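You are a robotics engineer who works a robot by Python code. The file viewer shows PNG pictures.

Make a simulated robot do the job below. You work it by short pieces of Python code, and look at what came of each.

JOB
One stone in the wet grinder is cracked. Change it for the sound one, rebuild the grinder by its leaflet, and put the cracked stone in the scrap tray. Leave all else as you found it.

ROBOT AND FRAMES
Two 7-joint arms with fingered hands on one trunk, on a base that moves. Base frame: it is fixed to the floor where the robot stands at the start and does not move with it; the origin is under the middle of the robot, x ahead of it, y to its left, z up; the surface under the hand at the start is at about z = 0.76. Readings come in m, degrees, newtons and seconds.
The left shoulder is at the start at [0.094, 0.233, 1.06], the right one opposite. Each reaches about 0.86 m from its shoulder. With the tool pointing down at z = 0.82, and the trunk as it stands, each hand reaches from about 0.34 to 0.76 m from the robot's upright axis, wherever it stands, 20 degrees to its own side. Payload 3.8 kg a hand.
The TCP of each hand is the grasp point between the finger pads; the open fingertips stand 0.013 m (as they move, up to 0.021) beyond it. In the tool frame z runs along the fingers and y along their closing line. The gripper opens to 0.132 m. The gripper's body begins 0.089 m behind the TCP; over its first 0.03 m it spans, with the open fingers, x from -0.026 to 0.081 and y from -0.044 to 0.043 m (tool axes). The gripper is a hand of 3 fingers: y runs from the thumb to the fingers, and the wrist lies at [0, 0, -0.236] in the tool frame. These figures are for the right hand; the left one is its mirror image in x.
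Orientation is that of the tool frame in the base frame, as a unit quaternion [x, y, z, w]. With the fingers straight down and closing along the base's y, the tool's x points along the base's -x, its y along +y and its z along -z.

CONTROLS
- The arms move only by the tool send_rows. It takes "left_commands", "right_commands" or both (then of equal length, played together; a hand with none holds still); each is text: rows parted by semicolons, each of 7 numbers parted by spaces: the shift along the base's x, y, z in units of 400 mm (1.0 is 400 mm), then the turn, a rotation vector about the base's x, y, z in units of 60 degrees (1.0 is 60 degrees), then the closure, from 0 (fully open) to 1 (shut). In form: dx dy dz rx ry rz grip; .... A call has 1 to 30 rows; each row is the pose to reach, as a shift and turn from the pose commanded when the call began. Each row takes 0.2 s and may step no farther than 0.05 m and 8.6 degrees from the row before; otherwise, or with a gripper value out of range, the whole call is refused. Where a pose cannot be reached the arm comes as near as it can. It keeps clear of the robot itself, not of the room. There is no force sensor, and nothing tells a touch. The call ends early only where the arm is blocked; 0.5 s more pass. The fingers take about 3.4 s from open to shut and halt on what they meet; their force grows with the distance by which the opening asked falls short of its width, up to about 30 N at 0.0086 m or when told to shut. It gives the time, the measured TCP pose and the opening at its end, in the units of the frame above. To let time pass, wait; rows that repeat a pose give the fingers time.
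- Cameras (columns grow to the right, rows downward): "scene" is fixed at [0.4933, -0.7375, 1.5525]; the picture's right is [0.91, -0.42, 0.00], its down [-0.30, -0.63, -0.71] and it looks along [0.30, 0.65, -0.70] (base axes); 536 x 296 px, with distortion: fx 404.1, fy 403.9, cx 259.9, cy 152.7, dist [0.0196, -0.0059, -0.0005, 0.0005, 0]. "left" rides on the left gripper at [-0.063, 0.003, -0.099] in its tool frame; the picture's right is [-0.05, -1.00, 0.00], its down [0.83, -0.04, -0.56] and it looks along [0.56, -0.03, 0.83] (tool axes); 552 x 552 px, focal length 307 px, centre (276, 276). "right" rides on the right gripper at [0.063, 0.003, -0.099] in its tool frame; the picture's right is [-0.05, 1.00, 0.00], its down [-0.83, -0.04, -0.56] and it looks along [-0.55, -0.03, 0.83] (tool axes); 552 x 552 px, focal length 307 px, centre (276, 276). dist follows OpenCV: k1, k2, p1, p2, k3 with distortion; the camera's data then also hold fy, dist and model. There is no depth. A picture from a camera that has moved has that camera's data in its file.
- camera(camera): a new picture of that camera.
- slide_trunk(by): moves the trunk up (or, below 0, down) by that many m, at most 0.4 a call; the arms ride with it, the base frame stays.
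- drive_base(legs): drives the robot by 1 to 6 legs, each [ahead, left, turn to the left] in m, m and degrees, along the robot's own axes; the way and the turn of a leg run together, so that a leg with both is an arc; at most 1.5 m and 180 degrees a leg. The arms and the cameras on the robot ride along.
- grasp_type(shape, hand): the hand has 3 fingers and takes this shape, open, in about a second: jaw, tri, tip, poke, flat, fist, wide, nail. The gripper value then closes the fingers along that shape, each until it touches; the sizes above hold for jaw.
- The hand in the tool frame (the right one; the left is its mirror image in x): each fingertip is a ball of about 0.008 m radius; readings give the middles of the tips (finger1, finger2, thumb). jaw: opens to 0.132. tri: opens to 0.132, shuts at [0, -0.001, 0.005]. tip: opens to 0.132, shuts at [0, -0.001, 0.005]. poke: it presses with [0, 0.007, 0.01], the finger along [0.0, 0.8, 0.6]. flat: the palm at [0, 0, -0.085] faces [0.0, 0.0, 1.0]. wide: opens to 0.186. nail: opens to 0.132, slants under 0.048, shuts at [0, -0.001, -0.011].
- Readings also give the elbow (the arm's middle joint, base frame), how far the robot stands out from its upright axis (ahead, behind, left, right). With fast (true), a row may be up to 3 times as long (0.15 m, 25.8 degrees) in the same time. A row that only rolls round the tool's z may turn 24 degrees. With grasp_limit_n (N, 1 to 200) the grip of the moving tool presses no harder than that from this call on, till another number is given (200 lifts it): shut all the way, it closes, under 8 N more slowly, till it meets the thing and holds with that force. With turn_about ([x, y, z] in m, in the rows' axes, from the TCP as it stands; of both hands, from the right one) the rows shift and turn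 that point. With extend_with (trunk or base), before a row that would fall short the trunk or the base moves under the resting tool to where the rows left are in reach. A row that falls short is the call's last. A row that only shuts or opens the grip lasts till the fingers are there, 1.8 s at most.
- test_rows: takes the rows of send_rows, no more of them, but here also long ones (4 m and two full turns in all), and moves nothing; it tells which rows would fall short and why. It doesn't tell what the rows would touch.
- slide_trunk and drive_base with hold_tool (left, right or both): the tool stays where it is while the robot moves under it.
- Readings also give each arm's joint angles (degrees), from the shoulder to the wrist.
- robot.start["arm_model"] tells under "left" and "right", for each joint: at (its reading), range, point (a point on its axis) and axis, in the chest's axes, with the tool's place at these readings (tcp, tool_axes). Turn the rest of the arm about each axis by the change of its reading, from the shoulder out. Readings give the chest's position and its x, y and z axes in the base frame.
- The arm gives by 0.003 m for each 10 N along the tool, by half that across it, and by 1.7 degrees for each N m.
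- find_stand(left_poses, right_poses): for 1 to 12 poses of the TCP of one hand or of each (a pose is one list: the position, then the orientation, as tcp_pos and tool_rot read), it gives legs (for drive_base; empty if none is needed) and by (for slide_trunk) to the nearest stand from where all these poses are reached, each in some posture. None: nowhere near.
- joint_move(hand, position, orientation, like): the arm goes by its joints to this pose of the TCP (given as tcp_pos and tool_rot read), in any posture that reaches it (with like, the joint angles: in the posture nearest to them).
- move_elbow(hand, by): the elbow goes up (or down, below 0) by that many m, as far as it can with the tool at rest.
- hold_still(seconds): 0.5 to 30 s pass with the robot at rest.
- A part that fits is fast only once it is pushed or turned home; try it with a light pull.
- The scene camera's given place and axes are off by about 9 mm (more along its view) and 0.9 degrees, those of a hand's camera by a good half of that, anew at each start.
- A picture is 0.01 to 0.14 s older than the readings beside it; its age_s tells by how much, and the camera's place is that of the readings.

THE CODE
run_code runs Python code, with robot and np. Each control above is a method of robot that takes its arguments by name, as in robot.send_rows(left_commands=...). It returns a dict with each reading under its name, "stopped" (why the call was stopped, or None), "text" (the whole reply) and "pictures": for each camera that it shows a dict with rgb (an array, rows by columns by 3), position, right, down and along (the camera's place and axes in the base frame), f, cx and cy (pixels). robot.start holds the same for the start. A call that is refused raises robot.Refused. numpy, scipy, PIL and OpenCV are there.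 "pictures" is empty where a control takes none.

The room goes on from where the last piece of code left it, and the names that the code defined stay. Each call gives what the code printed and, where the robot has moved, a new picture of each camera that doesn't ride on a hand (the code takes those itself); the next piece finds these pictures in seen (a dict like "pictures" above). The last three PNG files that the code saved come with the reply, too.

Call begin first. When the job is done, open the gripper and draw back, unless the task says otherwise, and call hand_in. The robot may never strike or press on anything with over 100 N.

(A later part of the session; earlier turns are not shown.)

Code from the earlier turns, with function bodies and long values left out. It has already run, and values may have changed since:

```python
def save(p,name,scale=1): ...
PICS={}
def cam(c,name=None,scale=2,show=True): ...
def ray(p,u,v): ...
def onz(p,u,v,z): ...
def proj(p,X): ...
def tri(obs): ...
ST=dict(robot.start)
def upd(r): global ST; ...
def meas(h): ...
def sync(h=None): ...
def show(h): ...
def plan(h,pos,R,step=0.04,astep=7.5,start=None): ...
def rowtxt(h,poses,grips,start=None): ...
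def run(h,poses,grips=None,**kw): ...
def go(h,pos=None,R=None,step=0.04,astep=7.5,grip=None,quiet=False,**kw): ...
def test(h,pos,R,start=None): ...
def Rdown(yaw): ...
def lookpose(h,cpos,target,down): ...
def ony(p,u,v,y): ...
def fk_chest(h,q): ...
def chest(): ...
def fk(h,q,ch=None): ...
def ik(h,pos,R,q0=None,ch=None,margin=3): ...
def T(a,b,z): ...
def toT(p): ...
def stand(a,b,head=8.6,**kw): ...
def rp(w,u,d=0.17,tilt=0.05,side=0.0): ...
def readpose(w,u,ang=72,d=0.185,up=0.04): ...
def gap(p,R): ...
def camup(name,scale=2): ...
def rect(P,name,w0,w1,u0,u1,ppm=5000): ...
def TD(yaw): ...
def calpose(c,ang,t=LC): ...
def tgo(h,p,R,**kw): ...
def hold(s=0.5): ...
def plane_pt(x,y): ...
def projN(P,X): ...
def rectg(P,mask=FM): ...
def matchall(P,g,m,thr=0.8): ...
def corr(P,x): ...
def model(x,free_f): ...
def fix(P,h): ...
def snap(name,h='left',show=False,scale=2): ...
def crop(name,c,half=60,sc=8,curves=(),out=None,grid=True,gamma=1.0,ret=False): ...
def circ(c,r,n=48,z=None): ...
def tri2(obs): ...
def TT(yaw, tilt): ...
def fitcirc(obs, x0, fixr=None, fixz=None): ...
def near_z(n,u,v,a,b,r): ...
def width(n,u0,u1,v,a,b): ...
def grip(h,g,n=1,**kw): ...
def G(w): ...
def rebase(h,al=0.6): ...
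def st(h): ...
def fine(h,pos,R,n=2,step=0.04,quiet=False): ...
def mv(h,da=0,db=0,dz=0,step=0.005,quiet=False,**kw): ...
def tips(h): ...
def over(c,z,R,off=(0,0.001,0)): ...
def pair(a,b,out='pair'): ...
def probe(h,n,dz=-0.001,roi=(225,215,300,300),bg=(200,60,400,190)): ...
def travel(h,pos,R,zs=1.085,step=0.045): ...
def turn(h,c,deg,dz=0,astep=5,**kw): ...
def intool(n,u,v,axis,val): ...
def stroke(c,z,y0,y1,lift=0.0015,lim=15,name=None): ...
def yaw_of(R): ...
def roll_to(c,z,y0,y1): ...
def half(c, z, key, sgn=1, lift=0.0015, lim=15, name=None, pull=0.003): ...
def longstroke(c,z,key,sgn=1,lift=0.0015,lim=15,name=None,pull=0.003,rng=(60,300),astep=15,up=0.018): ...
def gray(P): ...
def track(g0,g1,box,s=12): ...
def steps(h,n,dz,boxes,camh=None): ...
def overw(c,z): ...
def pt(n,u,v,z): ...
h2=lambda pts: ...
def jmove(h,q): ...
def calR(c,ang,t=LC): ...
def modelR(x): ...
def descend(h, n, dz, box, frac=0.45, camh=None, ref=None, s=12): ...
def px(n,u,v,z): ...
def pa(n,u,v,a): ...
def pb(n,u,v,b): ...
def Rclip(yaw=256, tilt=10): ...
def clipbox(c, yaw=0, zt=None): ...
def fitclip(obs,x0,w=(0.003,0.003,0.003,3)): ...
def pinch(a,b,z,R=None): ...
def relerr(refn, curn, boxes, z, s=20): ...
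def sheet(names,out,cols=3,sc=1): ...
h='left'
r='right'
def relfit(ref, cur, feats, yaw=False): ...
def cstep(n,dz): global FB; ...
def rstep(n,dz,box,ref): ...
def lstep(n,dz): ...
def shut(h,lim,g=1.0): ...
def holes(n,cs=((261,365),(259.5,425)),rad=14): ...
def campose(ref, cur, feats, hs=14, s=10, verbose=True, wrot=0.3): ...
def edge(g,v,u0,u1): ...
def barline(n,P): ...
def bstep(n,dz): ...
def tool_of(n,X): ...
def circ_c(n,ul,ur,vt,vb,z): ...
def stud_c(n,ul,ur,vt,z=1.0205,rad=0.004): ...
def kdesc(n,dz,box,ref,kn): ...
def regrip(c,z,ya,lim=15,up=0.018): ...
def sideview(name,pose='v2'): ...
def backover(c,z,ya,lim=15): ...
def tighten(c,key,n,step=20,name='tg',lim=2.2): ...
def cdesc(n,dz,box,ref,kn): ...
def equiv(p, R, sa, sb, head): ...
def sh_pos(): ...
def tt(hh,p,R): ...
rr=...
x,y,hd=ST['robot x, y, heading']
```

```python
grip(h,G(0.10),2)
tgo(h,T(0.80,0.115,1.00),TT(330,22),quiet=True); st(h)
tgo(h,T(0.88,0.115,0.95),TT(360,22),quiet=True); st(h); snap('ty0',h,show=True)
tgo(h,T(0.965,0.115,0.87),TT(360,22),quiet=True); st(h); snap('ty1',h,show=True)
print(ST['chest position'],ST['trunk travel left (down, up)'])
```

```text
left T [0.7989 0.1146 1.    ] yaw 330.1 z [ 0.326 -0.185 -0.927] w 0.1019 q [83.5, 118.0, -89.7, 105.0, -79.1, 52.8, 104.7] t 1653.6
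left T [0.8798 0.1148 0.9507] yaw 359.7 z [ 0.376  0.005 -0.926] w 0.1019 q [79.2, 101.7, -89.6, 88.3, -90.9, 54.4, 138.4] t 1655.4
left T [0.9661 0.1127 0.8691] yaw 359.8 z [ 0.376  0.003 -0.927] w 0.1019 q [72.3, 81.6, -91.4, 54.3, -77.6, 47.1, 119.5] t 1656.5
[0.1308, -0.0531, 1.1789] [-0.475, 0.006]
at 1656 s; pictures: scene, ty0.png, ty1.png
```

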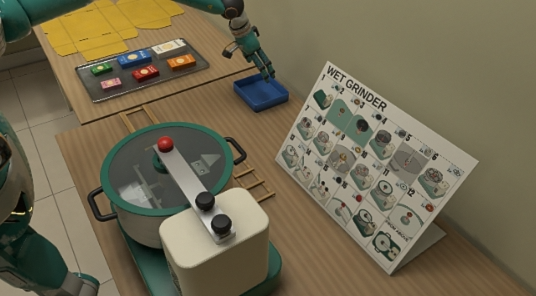

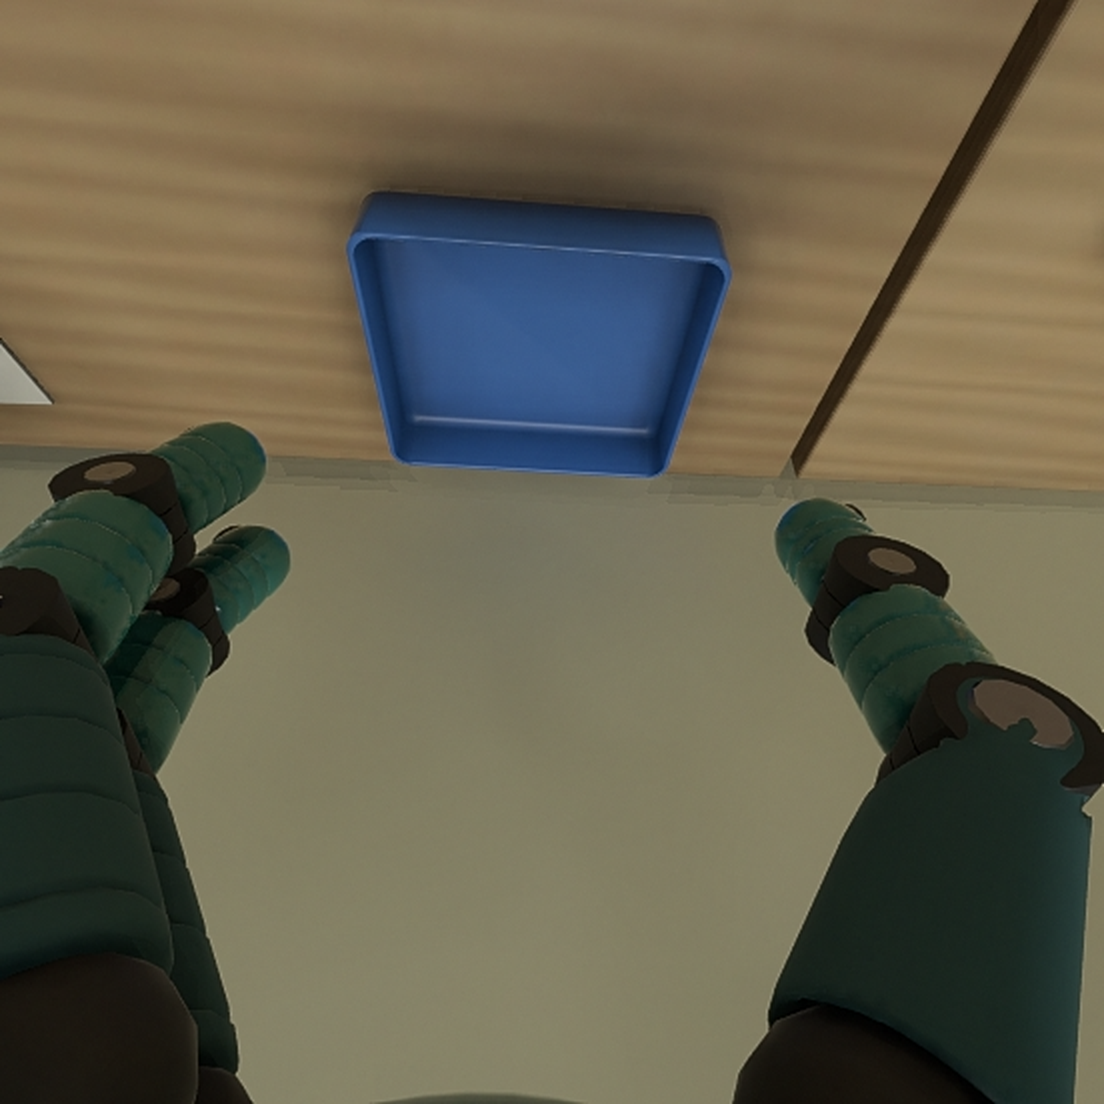

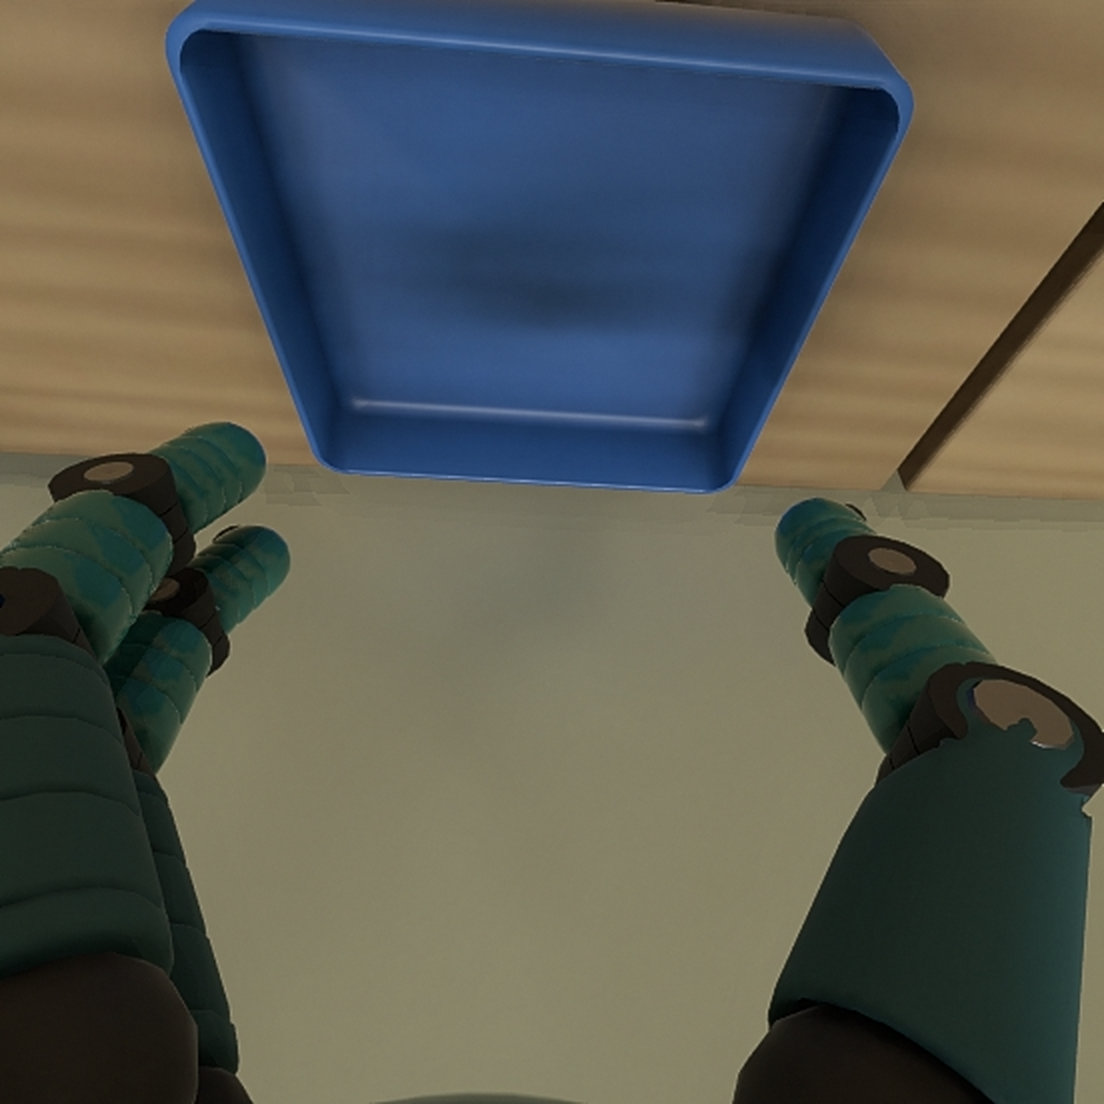

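```python
cs={'nr':((352,240),(178,28)),'nl':((727,264),(905,90)),'fr':((400,460),(325,467)),'fl':((663,474),(730,489))}
for k,(p0,p1) in cs.items():
    X,e=tri([(PICS['ty0'],p0[0]/2-.25,p0[1]/2-.25),(PICS['ty1'],p1[0]/2-.25,p1[1]/2-.25)])
    print(k,toT(X),e, pt('ty0',*p0,0.79),pt('ty1',*p1,0.79))
print(pt('ty0',375,193,0.761),pt('ty0',712,216,0.761))
tgo(h,T(0.88,0.115,0.93),TT(360,22),quiet=True)
tgo(h,T(0.70,0.08,0.95),TT(300,22),quiet=True)
tgo(h,T(0.59,0.03,0.90),TT(270,22),quiet=True); st(h); snap('ck0',h,show=True)
```

```text
nr [0.9076 0.0466 0.8014] [[1.0, -0.9], [-1.9, 1.8]] [0.9149 0.0421 0.79  ] [0.9105 0.042  0.79  ]
nl [0.9122 0.1847 0.7963] [[-0.9, -1.1], [1.7, 2.2]] [0.9167 0.1876 0.79  ] [0.9136 0.1867 0.79  ]
fr [1.0153 0.0474 0.8104] [[-0.1, -0.7], [0.2, 1.1]] [1.0392 0.0406 0.79  ] [1.0378 0.0369 0.79  ]
fl [1.0399 0.1866 0.7913] [[0.1, -0.3], [-0.1, 0.4]] [1.0418 0.1871 0.79  ] [1.0409 0.1872 0.79  ]
[0.9115 0.0465 0.761 ] [0.9134 0.1846 0.761 ]
left T [0.5906 0.029  0.9002] yaw 270.3 z [ 0.002 -0.372 -0.928] w 0.1019 q [77.8, 119.4, -101.5, 134.6, -81.7, 35.2, 61.8] t 1661.9
at 1662 s; pictures: scene, ck0.png
```

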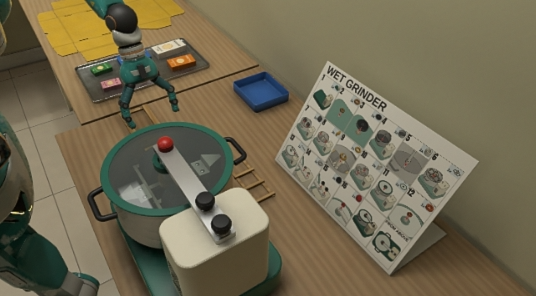

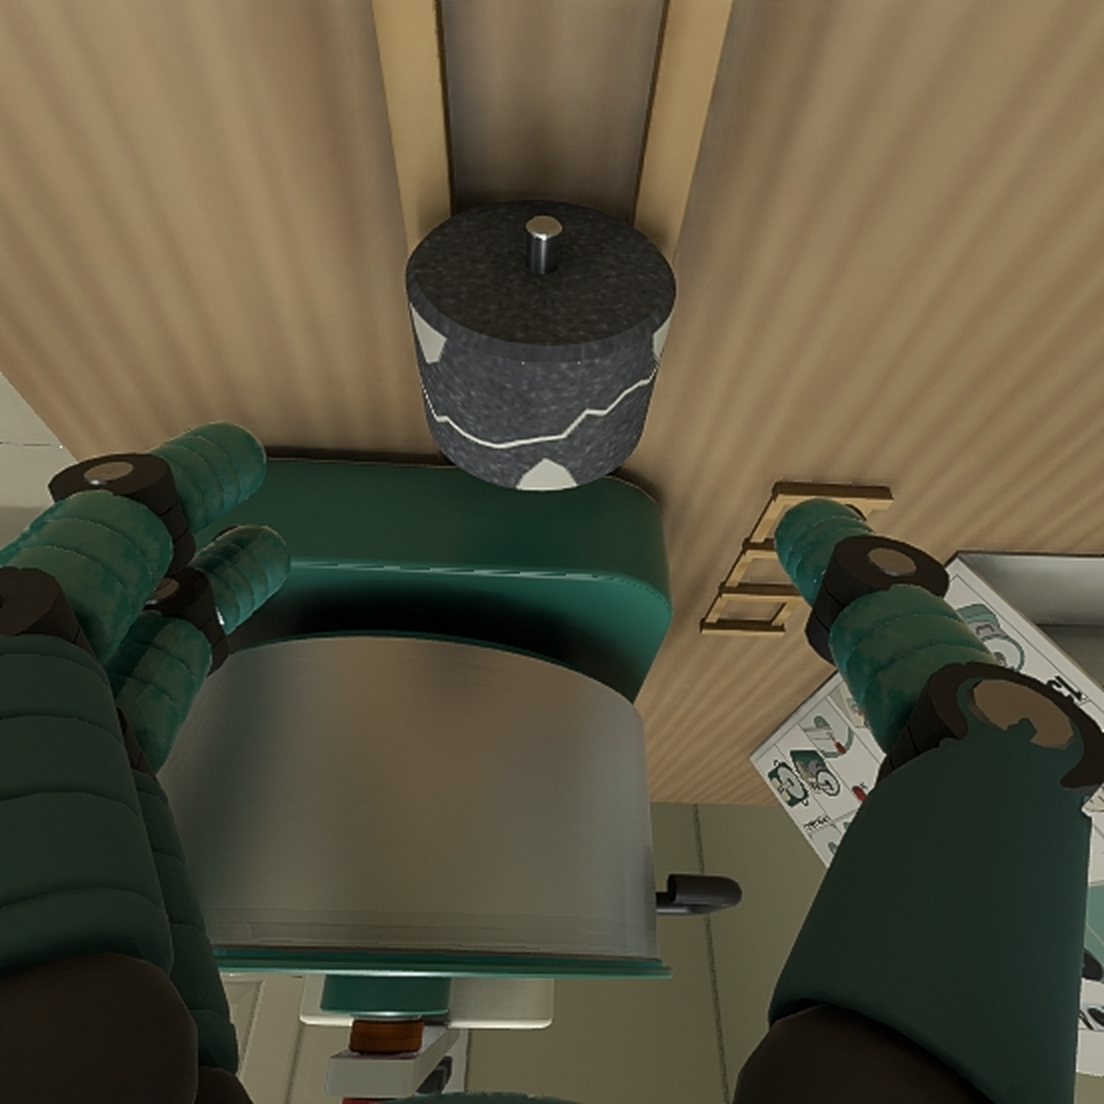

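```python
X,e=tri([(PICS['ck0'],544/2-.25,226/2-.25),(PICS['tn0'],362/2-.25,116/2-.25)]); print(toT(X),e)
for z in (0.803,0.808,0.813): print(z,pt('ck0',544,226,z),pt('ck0',543,265,z))
print('top near',pt('ck0',540,357,0.846),'top far',pt('ck0',546,490,0.846))
print(pt('oq5',2*(821-552),2*161,0.808))
tgo(h,T(0.59,0.012,0.855),TT(270,22),step=0.015,quiet=True); st(h); snap('ck1',h,show=True)
```

```text
[0.5901 0.0376 0.7995] [[-0.9, 0.7], [0.5, -0.3]]
0.803 [0.5906 0.0399 0.803 ] [0.5908 0.0285 0.803 ]
0.808 [0.5907 0.0425 0.808 ] [0.5908 0.0315 0.808 ]
0.813 [0.5907 0.0452 0.813 ] [0.5908 0.0345 0.813 ]
top near [0.5911 0.0301 0.846 ] top far [ 0.5948 -0.0214  0.846 ]
[0.5909 0.04   0.808 ]
left T [0.5925 0.0124 0.8556] yaw 270.3 z [ 0.001 -0.373 -0.928] w 0.1019 q [73.3, 110.5, -103.4, 131.7, -93.0, 28.6, 72.2] t 1663.2
at 1663 s; pictures: scene, ck1.png
```

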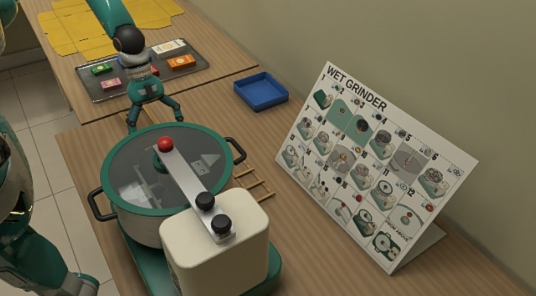

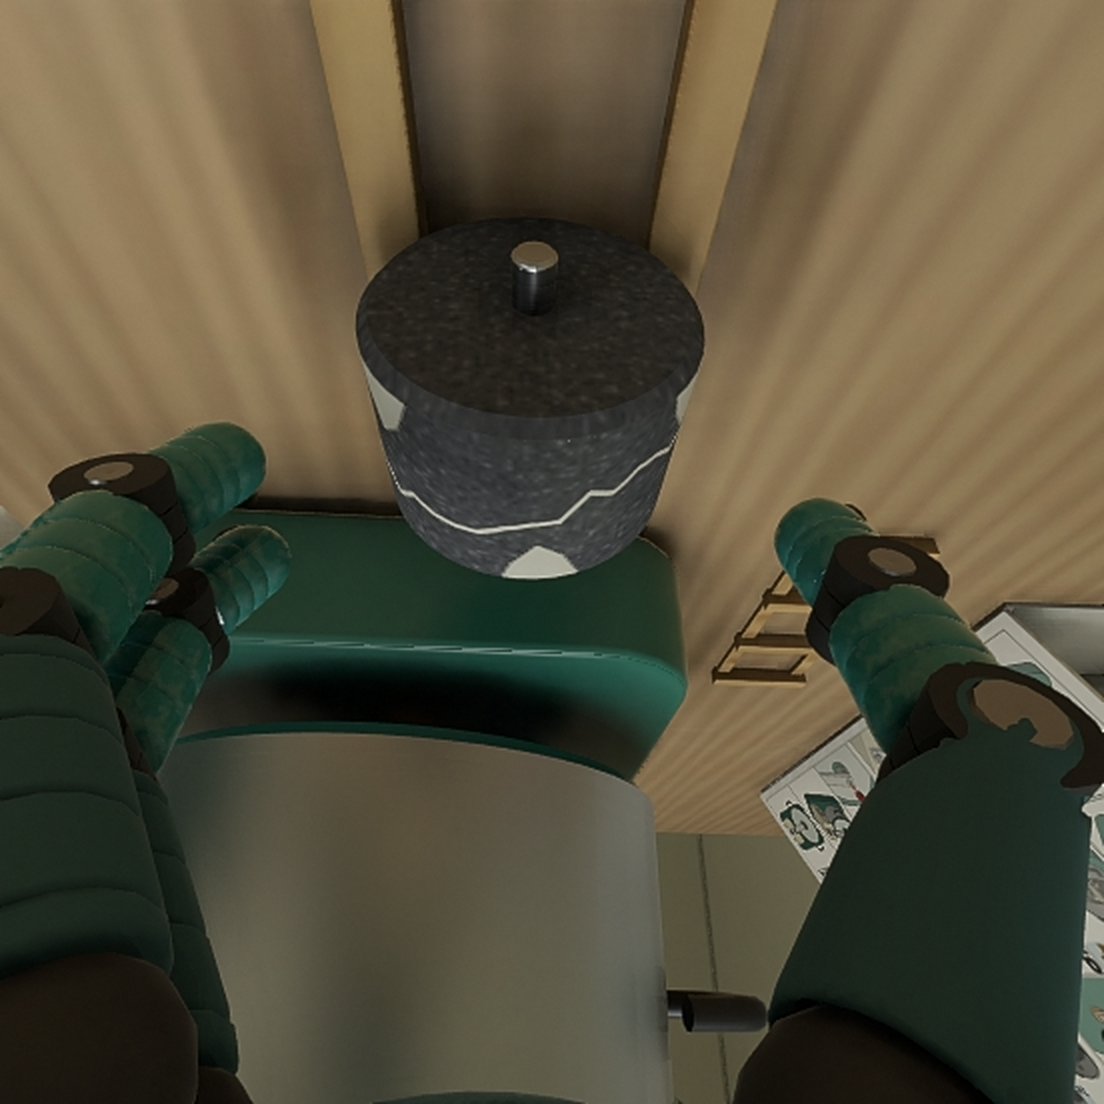

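```python
obs=[(PICS['ck0'],544/2-.25,226/2-.25),(PICS['ck1'],534/2-.25,255/2-.25),(PICS['oq5'],821.5-552,160.5),(PICS['tn0'],362/2-.25,116/2-.25),(PICS['fl0'],1002/2-.25,406/2-.25)]
for s in ([0,1,2],[0,1,2,3,4],[1,2],[1,3]):
    X,e=tri([obs[i] for i in s]); print(s,toT(X),e)
for z in (0.835,0.838,0.841):
  print(z,'near',pt('ck1',530,437,z),pt('ck0',540,357,z),'far',pt('ck1',540,577,z),pt('ck0',546,490,z))
```

```text
[0, 1, 2] [0.5909 0.0375 0.7978] [[0.5, -0.7], [-0.2, 0.8], [-0.6, 0.1]]
[0, 1, 2, 3, 4] [0.5905 0.0375 0.7992] [[-0.3, 0.6], [-1.3, 2.6], [-1.7, 1.1], [0.8, -0.2], [0.2, -1.1]]
[1, 2] [0.591  0.0373 0.7968] [[0.2, 0.0], [-0.2, -0.0]]
[1, 3] [0.5901 0.0375 0.7982] [[-1.9, 1.3], [0.8, -0.4]]
0.835 near [0.5919 0.0202 0.835 ] [0.5911 0.0214 0.835 ] far [ 0.5959 -0.0347  0.835 ] [ 0.5951 -0.0346  0.835 ]
0.838 near [0.592  0.0232 0.838 ] [0.5911 0.0238 0.838 ] far [ 0.5958 -0.0299  0.838 ] [ 0.595 -0.031  0.838]
0.841 near [0.592  0.0263 0.841 ] [0.5911 0.0261 0.841 ] far [ 0.5957 -0.025   0.841 ] [ 0.5949 -0.0274  0.841 ]
at 1663 s; pictures: none, as the robot has not moved
```

```python
Rk=TT(270,22)
pk=over((0.591,-0.005),0.7985,Rk,off=(0,0.0,0.005))
print(toT(pk))
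fine(h,pk+[0,0,0.02],Rk,step=0.012); fine(h,pk,Rk,step=0.007); snap('ck2',h)
w=shut(h,28); snap('ck3',h); st(h); print(ST['left_fingertips'])
sheet(['ck2','ck3'],'sh',2,1.5)
```

```text
[ 0.591  -0.0031  0.8031]
left T [ 0.593  -0.0022  0.8228] yaw 270.4 z [-0.004 -0.377 -0.926] w 0.1019 q [70.1, 103.9, -104.1, 128.6, -101.1, 24.6, 80.0] t 1665.2
left T [ 0.592 -0.003  0.802] yaw 270.1 z [ 0.002 -0.372 -0.928] w 0.1019 q [71.0, 101.0, -107.9, 127.1, -107.8, 22.4, 85.7] t 1667.5
shut w 0.0724
left T [ 0.592  -0.0028  0.8018] yaw 270.1 z [ 0.002 -0.372 -0.928] w 0.0724 q [70.9, 101.0, -107.9, 127.1, -107.9, 22.4, 85.7] t 1670.3
[[-0.0128, 0.0463, 0.0052], [0.0122, 0.0456, 0.005], [0.0004, -0.0444, 0.0042]]
at 1670 s; pictures: scene, sh.png
```

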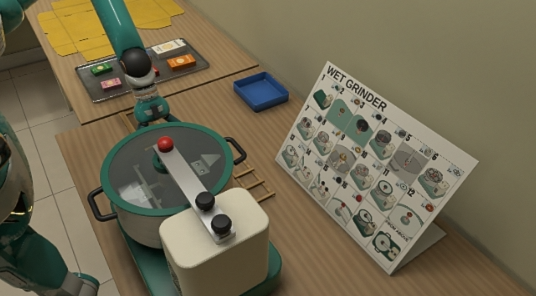

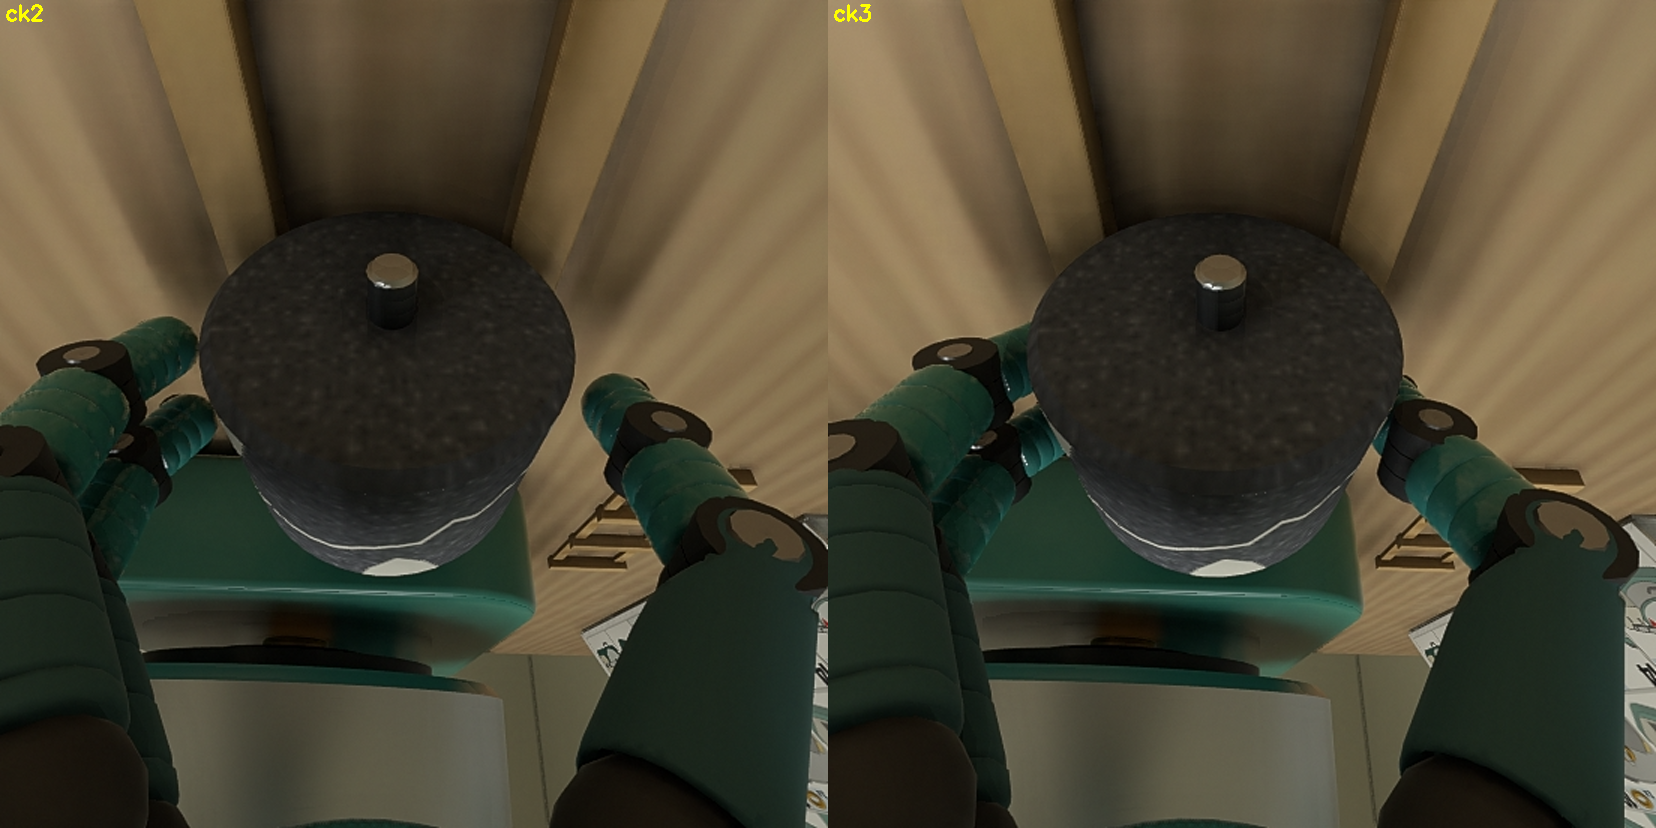

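```python
bx=(235,160,290,225); g0=gray(PICS['ck3'])
for dz in (0.01,0.02,0.02):
    mv(h,db=0.004,dz=dz,step=0.005); g=gray(snap('ck4',h)); print(track(g0,g,bx))
save(PICS['ck4'],'ck4.png',1.5) if False else sheet(['ck3','ck4'],'sh',2,1)
```

```text
left T [0.5917 0.0008 0.8135] yaw 270.2 z [-0.001 -0.372 -0.928] w 0.0724 q [71.8, 103.2, -107.4, 128.5, -104.9, 23.5, 83.0] t 1671.9
[ 0.04 -0.99  0.97]
left T [0.5898 0.0061 0.8333] yaw 270.2 z [-0.001 -0.372 -0.928] w 0.0724 q [73.2, 106.7, -106.1, 130.5, -99.7, 25.8, 78.3] t 1673.2
[ 0.08 -1.04  0.95]
left T [0.5889 0.0093 0.8535] yaw 270.2 z [-0.001 -0.372 -0.928] w 0.0724 q [74.5, 110.2, -104.6, 132.1, -94.6, 28.4, 73.9] t 1674.7
[ 0.07 -1.09  0.95]
at 1675 s; pictures: scene, sh.png
```

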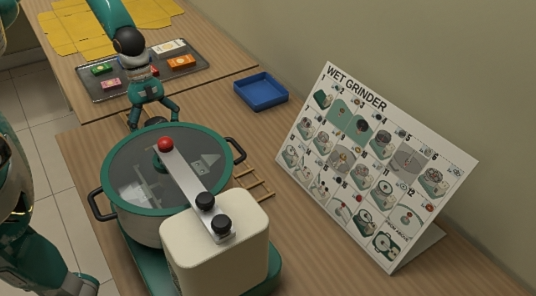

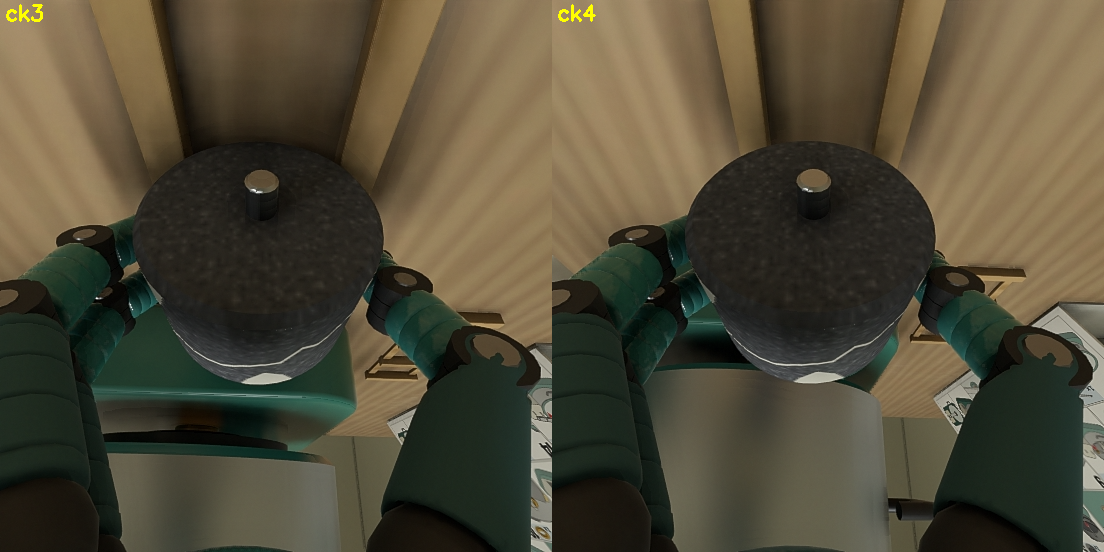

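```python
Rp=TT(360,22)
pp=over((0.976,0.115),0.802,Rp,off=(0,0.0,0.005)); print(toT(pp))
for p,R in [(T(0.60,0.04,0.88),TT(270,22)),(T(0.71,0.085,0.89),TT(300,22)),(T(0.86,0.115,0.885),TT(355,22)),(pp+[0,0,0.065],Rp)]:
    ok=tgo(h,p,R,step=0.02,astep=4,quiet=True); st(h); g=gray(snap('ck5',h)); print(track(g0,g,bx))
    if not ok: break
fine(h,pp+[0,0,0.055],Rp,step=0.01); snap('ck5',h,show=True)
```

```text
[0.9741 0.115  0.8066]
left T [0.5981 0.0414 0.8798] yaw 270.1 z [ 0.002 -0.372 -0.928] w 0.0724 q [75.5, 118.0, -103.4, 131.6, -80.7, 31.7, 57.8] t 1675.6
[ 0.11 -1.13  0.95]
left T [0.709  0.0857 0.8899] yaw 300.1 z [ 0.183 -0.324 -0.928] w 0.0724 q [73.6, 117.0, -99.8, 116.7, -76.6, 31.2, 76.3] t 1677.8
[ 0.56 -0.82  0.9 ]
left T [0.8591 0.1154 0.8843] yaw 355.0 z [ 0.377 -0.035 -0.925] w 0.0724 q [81.2, 101.2, -102.5, 92.5, -93.8, 41.5, 140.0] t 1681.1
[ 0.48 -1.16  0.86]
left T [0.9736 0.1137 0.8711] yaw 360.0 z [ 0.372 -0.005 -0.928] w 0.0724 q [75.6, 80.2, -96.3, 50.3, -72.1, 46.9, 115.7] t 1683.4
[ 0.71 -0.87  0.88]
left T [0.974  0.1151 0.8616] yaw 0.5 z [ 0.38   0.003 -0.925] w 0.0724 q [74.6, 79.6, -96.7, 50.6, -72.9, 45.1, 117.3] t 1685.2
at 1685 s; pictures: scene, ck5.png
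```

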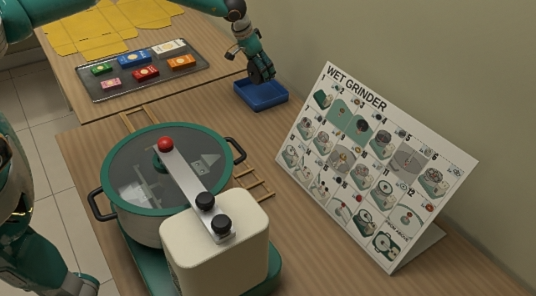

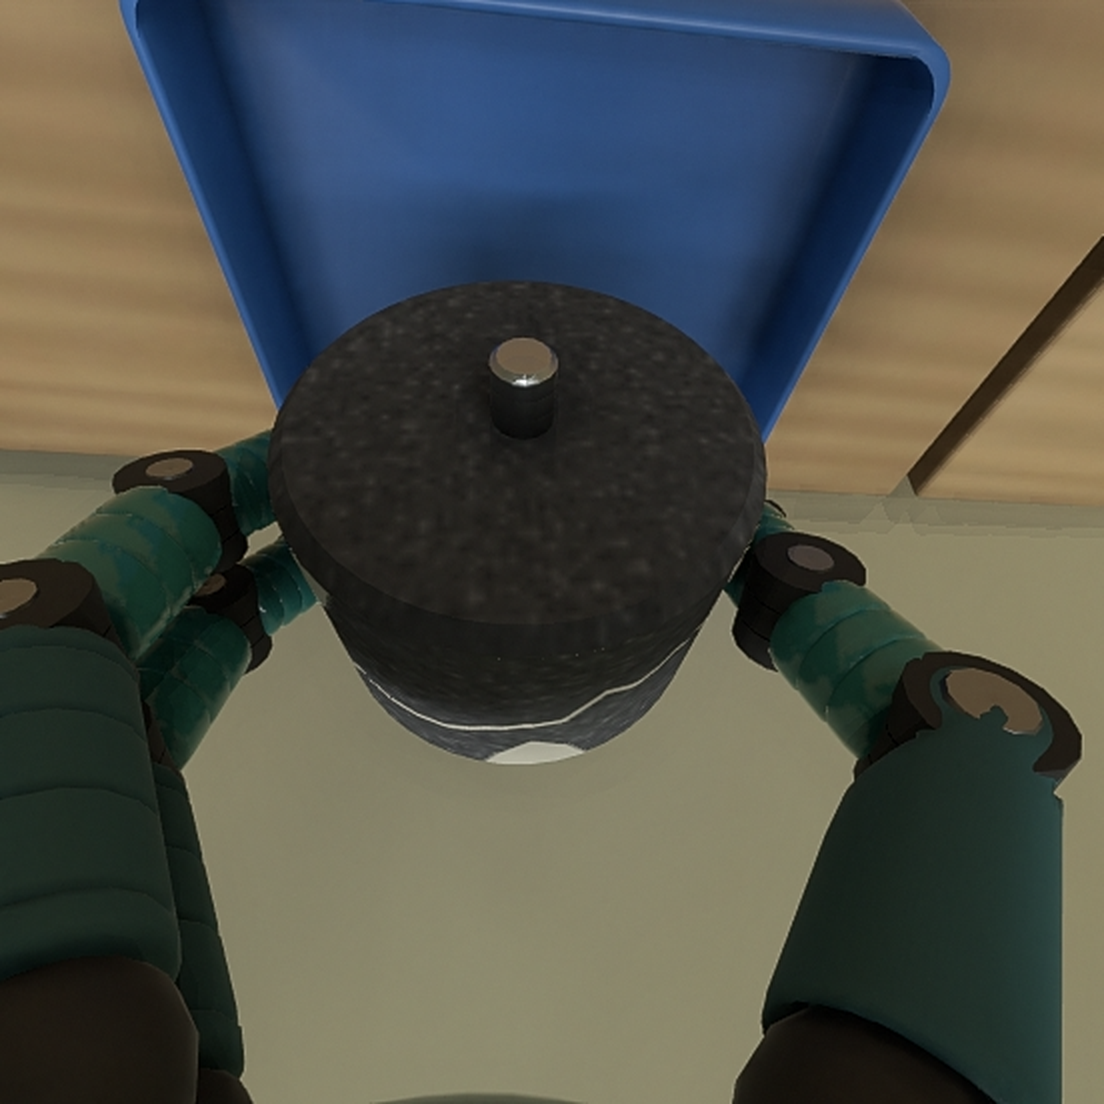

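```python
go(h,pp+[0,0,0.03],Rp,step=0.006,quiet=True); st(h); snap('ck6',h)
fine(h,pp+[0,0,0.010],Rp,step=0.004); g=gray(snap('ck7',h)); print(track(g0,g,bx))
sheet(['ck6','ck7'],'sh',2,1.5)
```

```text
left T [0.9735 0.1142 0.8368] yaw 0.4 z [ 0.38   0.002 -0.925] w 0.0724 q [71.7, 77.1, -96.2, 47.8, -71.6, 43.0, 116.2] t 1686.7
left T [0.9751 0.1152 0.8167] yaw 359.7 z [ 0.369  0.007 -0.929] w 0.0724 q [69.3, 74.2, -95.1, 43.8, -69.8, 42.6, 113.3] t 1689.3
[ 0.95 -0.79  0.85]
at 1689 s; pictures: scene, sh.png
```

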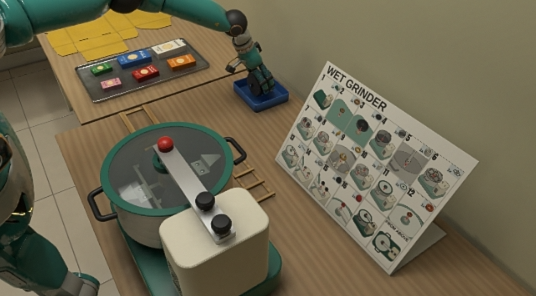

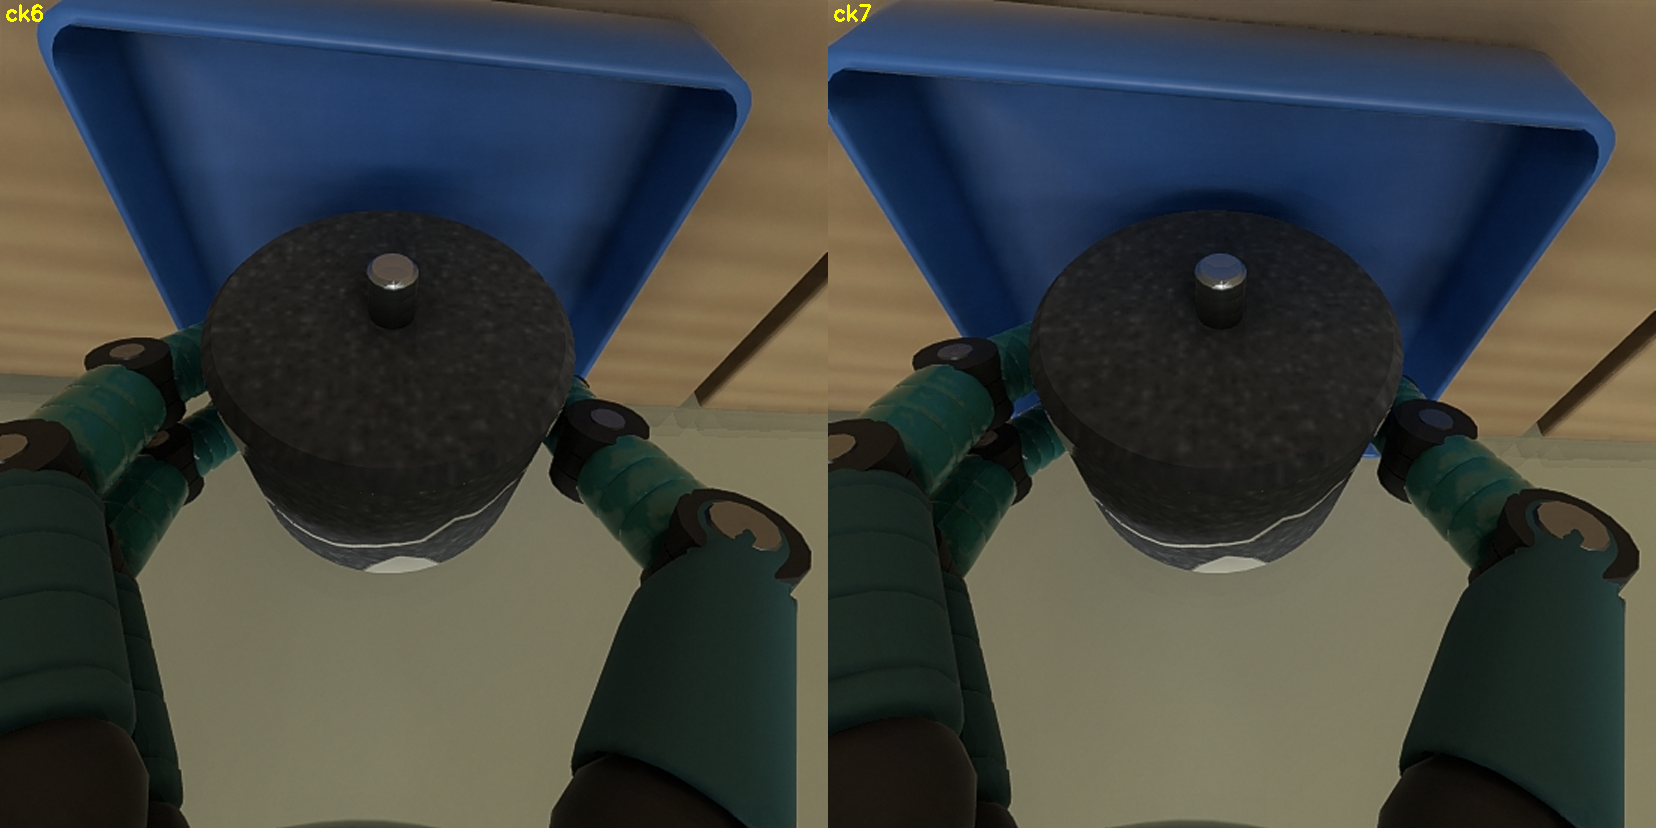

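```python
print(descend(h,11,-0.0015,(478,68,528,118),frac=0.5,s=10)); st(h); g=gray(snap('ck8',h,show=True)); print(track(g0,g,bx))
```

```text
cmd 0.8151 meas 0.8167 w 0.0724 [2.72 2.66 0.99]
cmd 0.8136 meas 0.8137 w 0.0724 [4.25 2.98 1.  ]
cmd 0.8121 meas 0.8111 w 0.0724 [-0.74  5.12  0.99]
cmd 0.8106 meas 0.8100 w 0.0724 [4.93 0.6  0.99]
cmd 0.8091 meas 0.8094 w 0.0724 [-1.86  3.35  0.99]
cmd 0.8076 meas 0.8066 w 0.0724 [4.81 4.52 0.99]
cmd 0.8061 meas 0.8066 w 0.0724 [ 0.13 -0.98  1.  ]
cmd 0.8046 meas 0.8064 w 0.0724 [0.25 0.12 0.99]
True
left T [0.9734 0.116  0.8064] yaw 359.8 z [ 0.371  0.007 -0.929] w 0.0724 q [68.1, 72.8, -94.7, 42.0, -69.1, 41.9, 112.4] t 1693.1
[ 1.03 -1.23  0.82]
at 1693 s; pictures: scene, ck8.png
```

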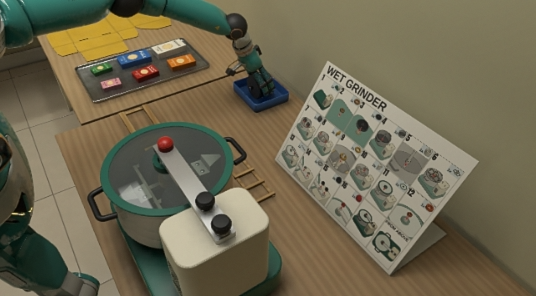

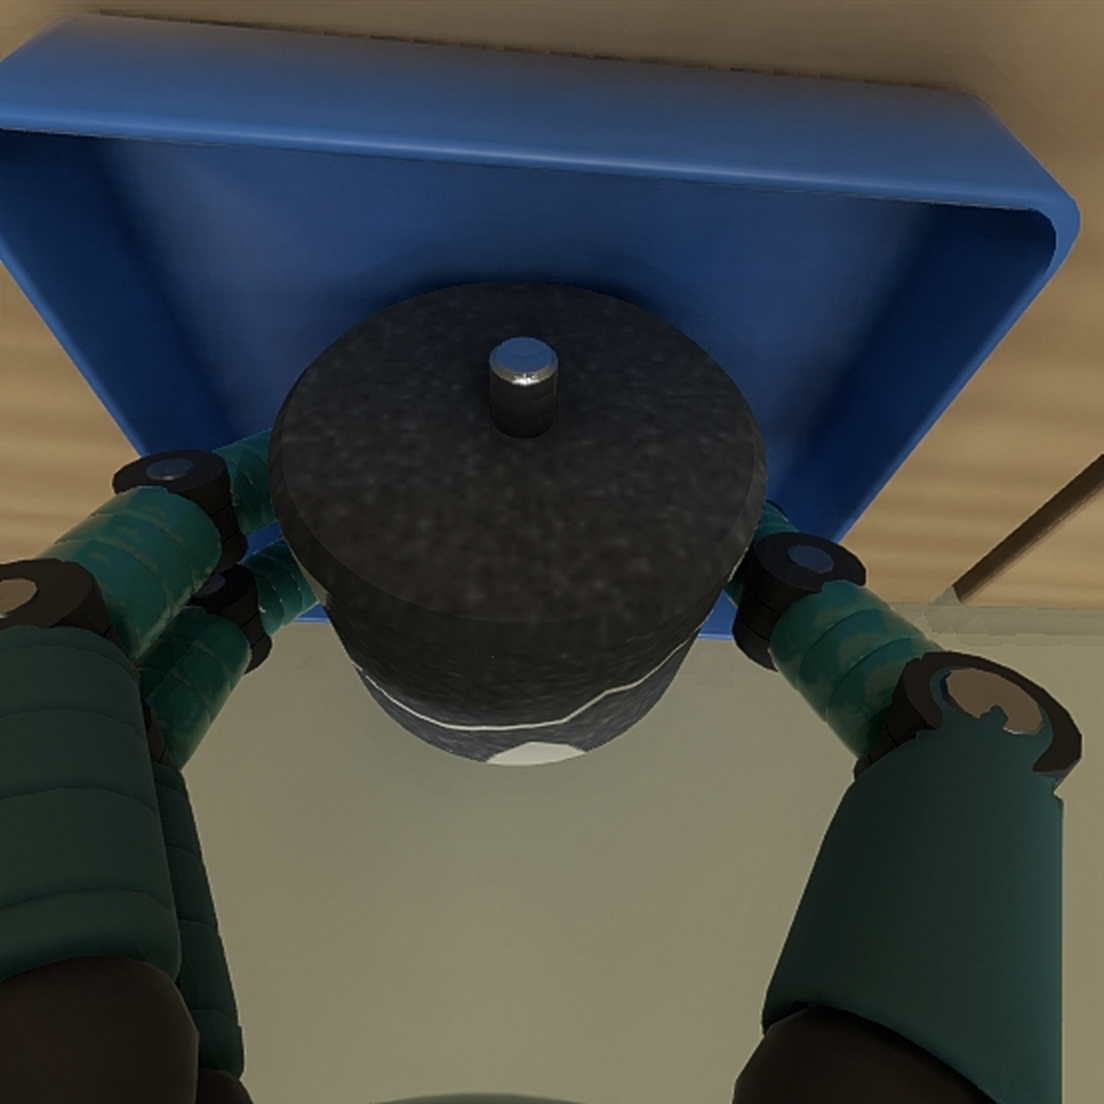

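```python
ga=gray(PICS['ck8']); cb=(495,88,538,135)
mv(h,dz=-0.0012); g=gray(snap('ck9',h)); print(track(ga,g,cb,10),track(ga,g,bx))
if ST['left_tcp_pos'][2]>0.8052:
    mv(h,dz=0.0015); ga=gray(snap('ck9',h))
    for w_ in (0.076,0.080,0.088):
        print(grip(h,G(w_),2)[0]); g=gray(snap('ck10',h)); print(track(ga,g,cb,10),track(ga,g,bx,20))
    hold(1.5) if False else upd(robot.hold_still(seconds=1.5))
    g=gray(snap('ck11',h)); print(track(ga,g,cb,10),track(ga,g,bx,20)); st(h)
    sheet(['ck9','ck11'],'sh',2,1.5)
```

```text
left T [0.9731 0.116  0.8063] yaw 359.8 z [ 0.376  0.007 -0.926] w 0.0724 q [68.0, 72.9, -94.7, 42.1, -69.2, 41.8, 112.6] t 1693.4
[0.94 0.66 0.99] [0.15 0.44 0.97]
left T [0.9731 0.1161 0.8062] yaw 359.7 z [ 0.373  0.005 -0.928] w 0.0723 q [68.0, 72.8, -94.6, 41.8, -69.0, 42.0, 112.3] t 1693.9
0.0784
[0.51 4.23 0.99] [-0.19  4.56  0.96]
0.0813
[1.78 3.21 0.99] [0.86 3.78 0.98]
0.0858
[1.27 2.59 0.99] [0.43 3.05 0.98]
[1.23 2.39 0.99] [0.58 2.92 0.98]
left T [0.9732 0.116  0.8051] yaw 359.7 z [ 0.371  0.005 -0.929] w 0.0858 q [67.8, 72.6, -94.5, 41.5, -68.9, 42.0, 112.0] t 1698.3
at 1698 s; pictures: scene, sh.png
```

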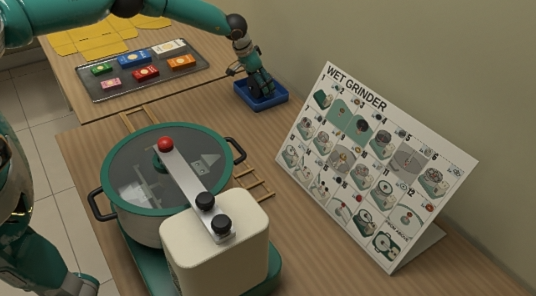

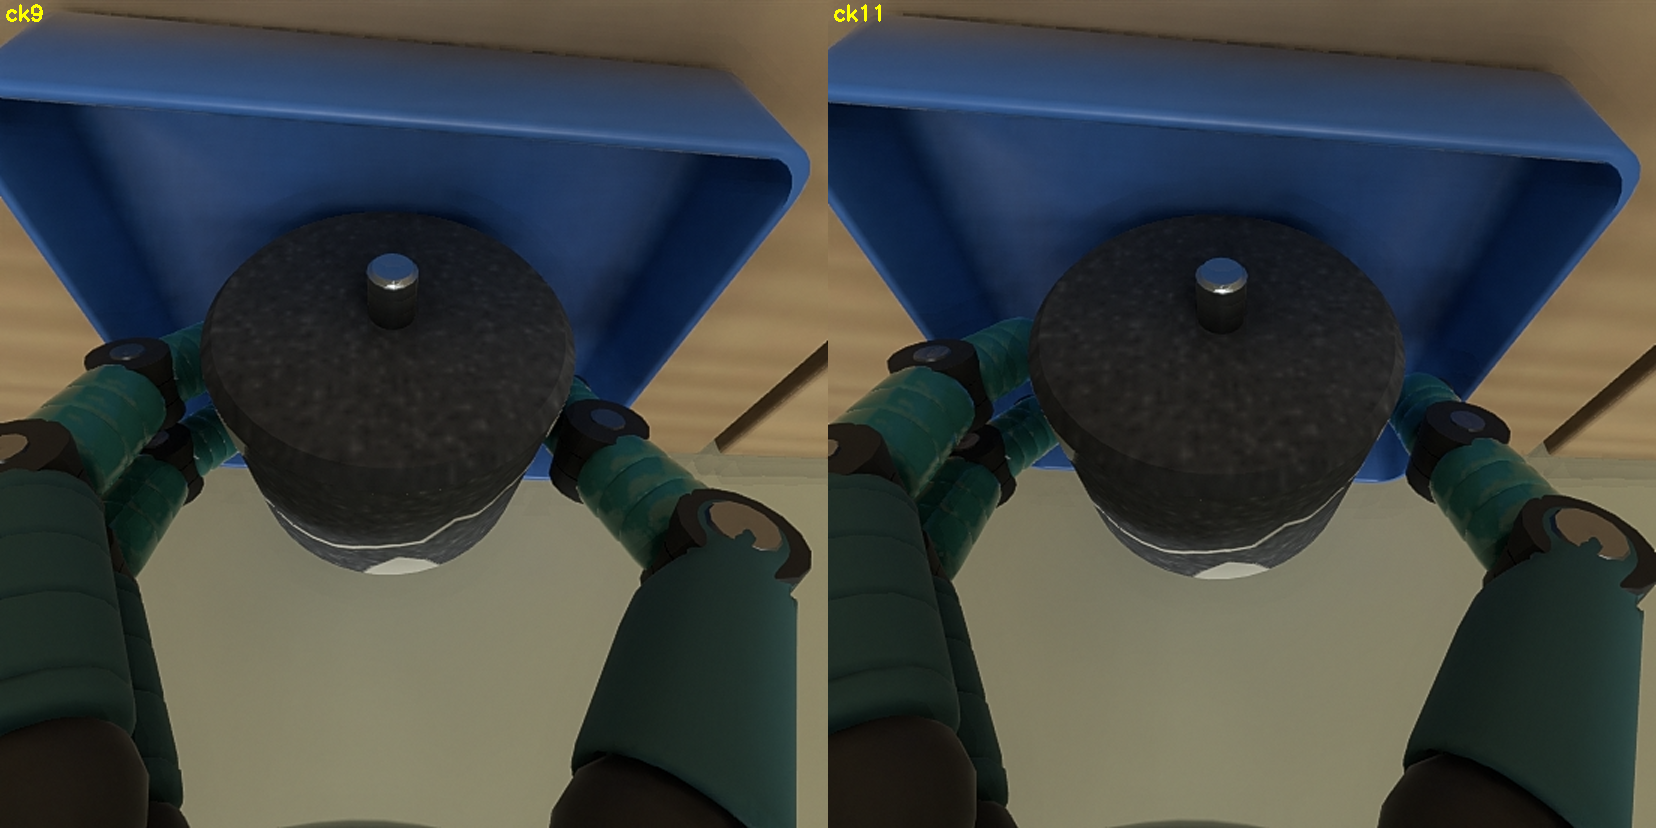

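```python
grip(h,G(0.092),2)
mv(h,da=-0.004,dz=0.02,step=0.005); grip(h,G(0.104),2)
mv(h,da=-0.015,dz=0.05,step=0.01); snap('ck12',h)
tgo(h,T(0.88,0.115,0.95),TT(360,22),step=0.025,quiet=True); grip(h,0.0,3); st(h); snap('ck13',h)
sheet(['ty0','ck13','ck12'],'sh',3,1)
```

```text
left T [0.9694 0.1154 0.8262] yaw 359.7 z [ 0.373  0.005 -0.928] w 0.0911 q [70.4, 76.3, -95.7, 47.3, -71.4, 42.6, 115.5] t 1700.8
left T [0.9535 0.1158 0.8768] yaw 359.7 z [ 0.371  0.005 -0.929] w 0.1041 q [76.7, 84.7, -97.2, 59.7, -77.3, 45.8, 122.4] t 1703.8
left T [0.8795 0.1155 0.9506] yaw 359.7 z [ 0.371  0.005 -0.929] w 0.1314 q [88.1, 101.9, -99.5, 88.5, -89.9, 53.5, 138.3] t 1706.5
at 1707 s; pictures: scene, sh.png
```

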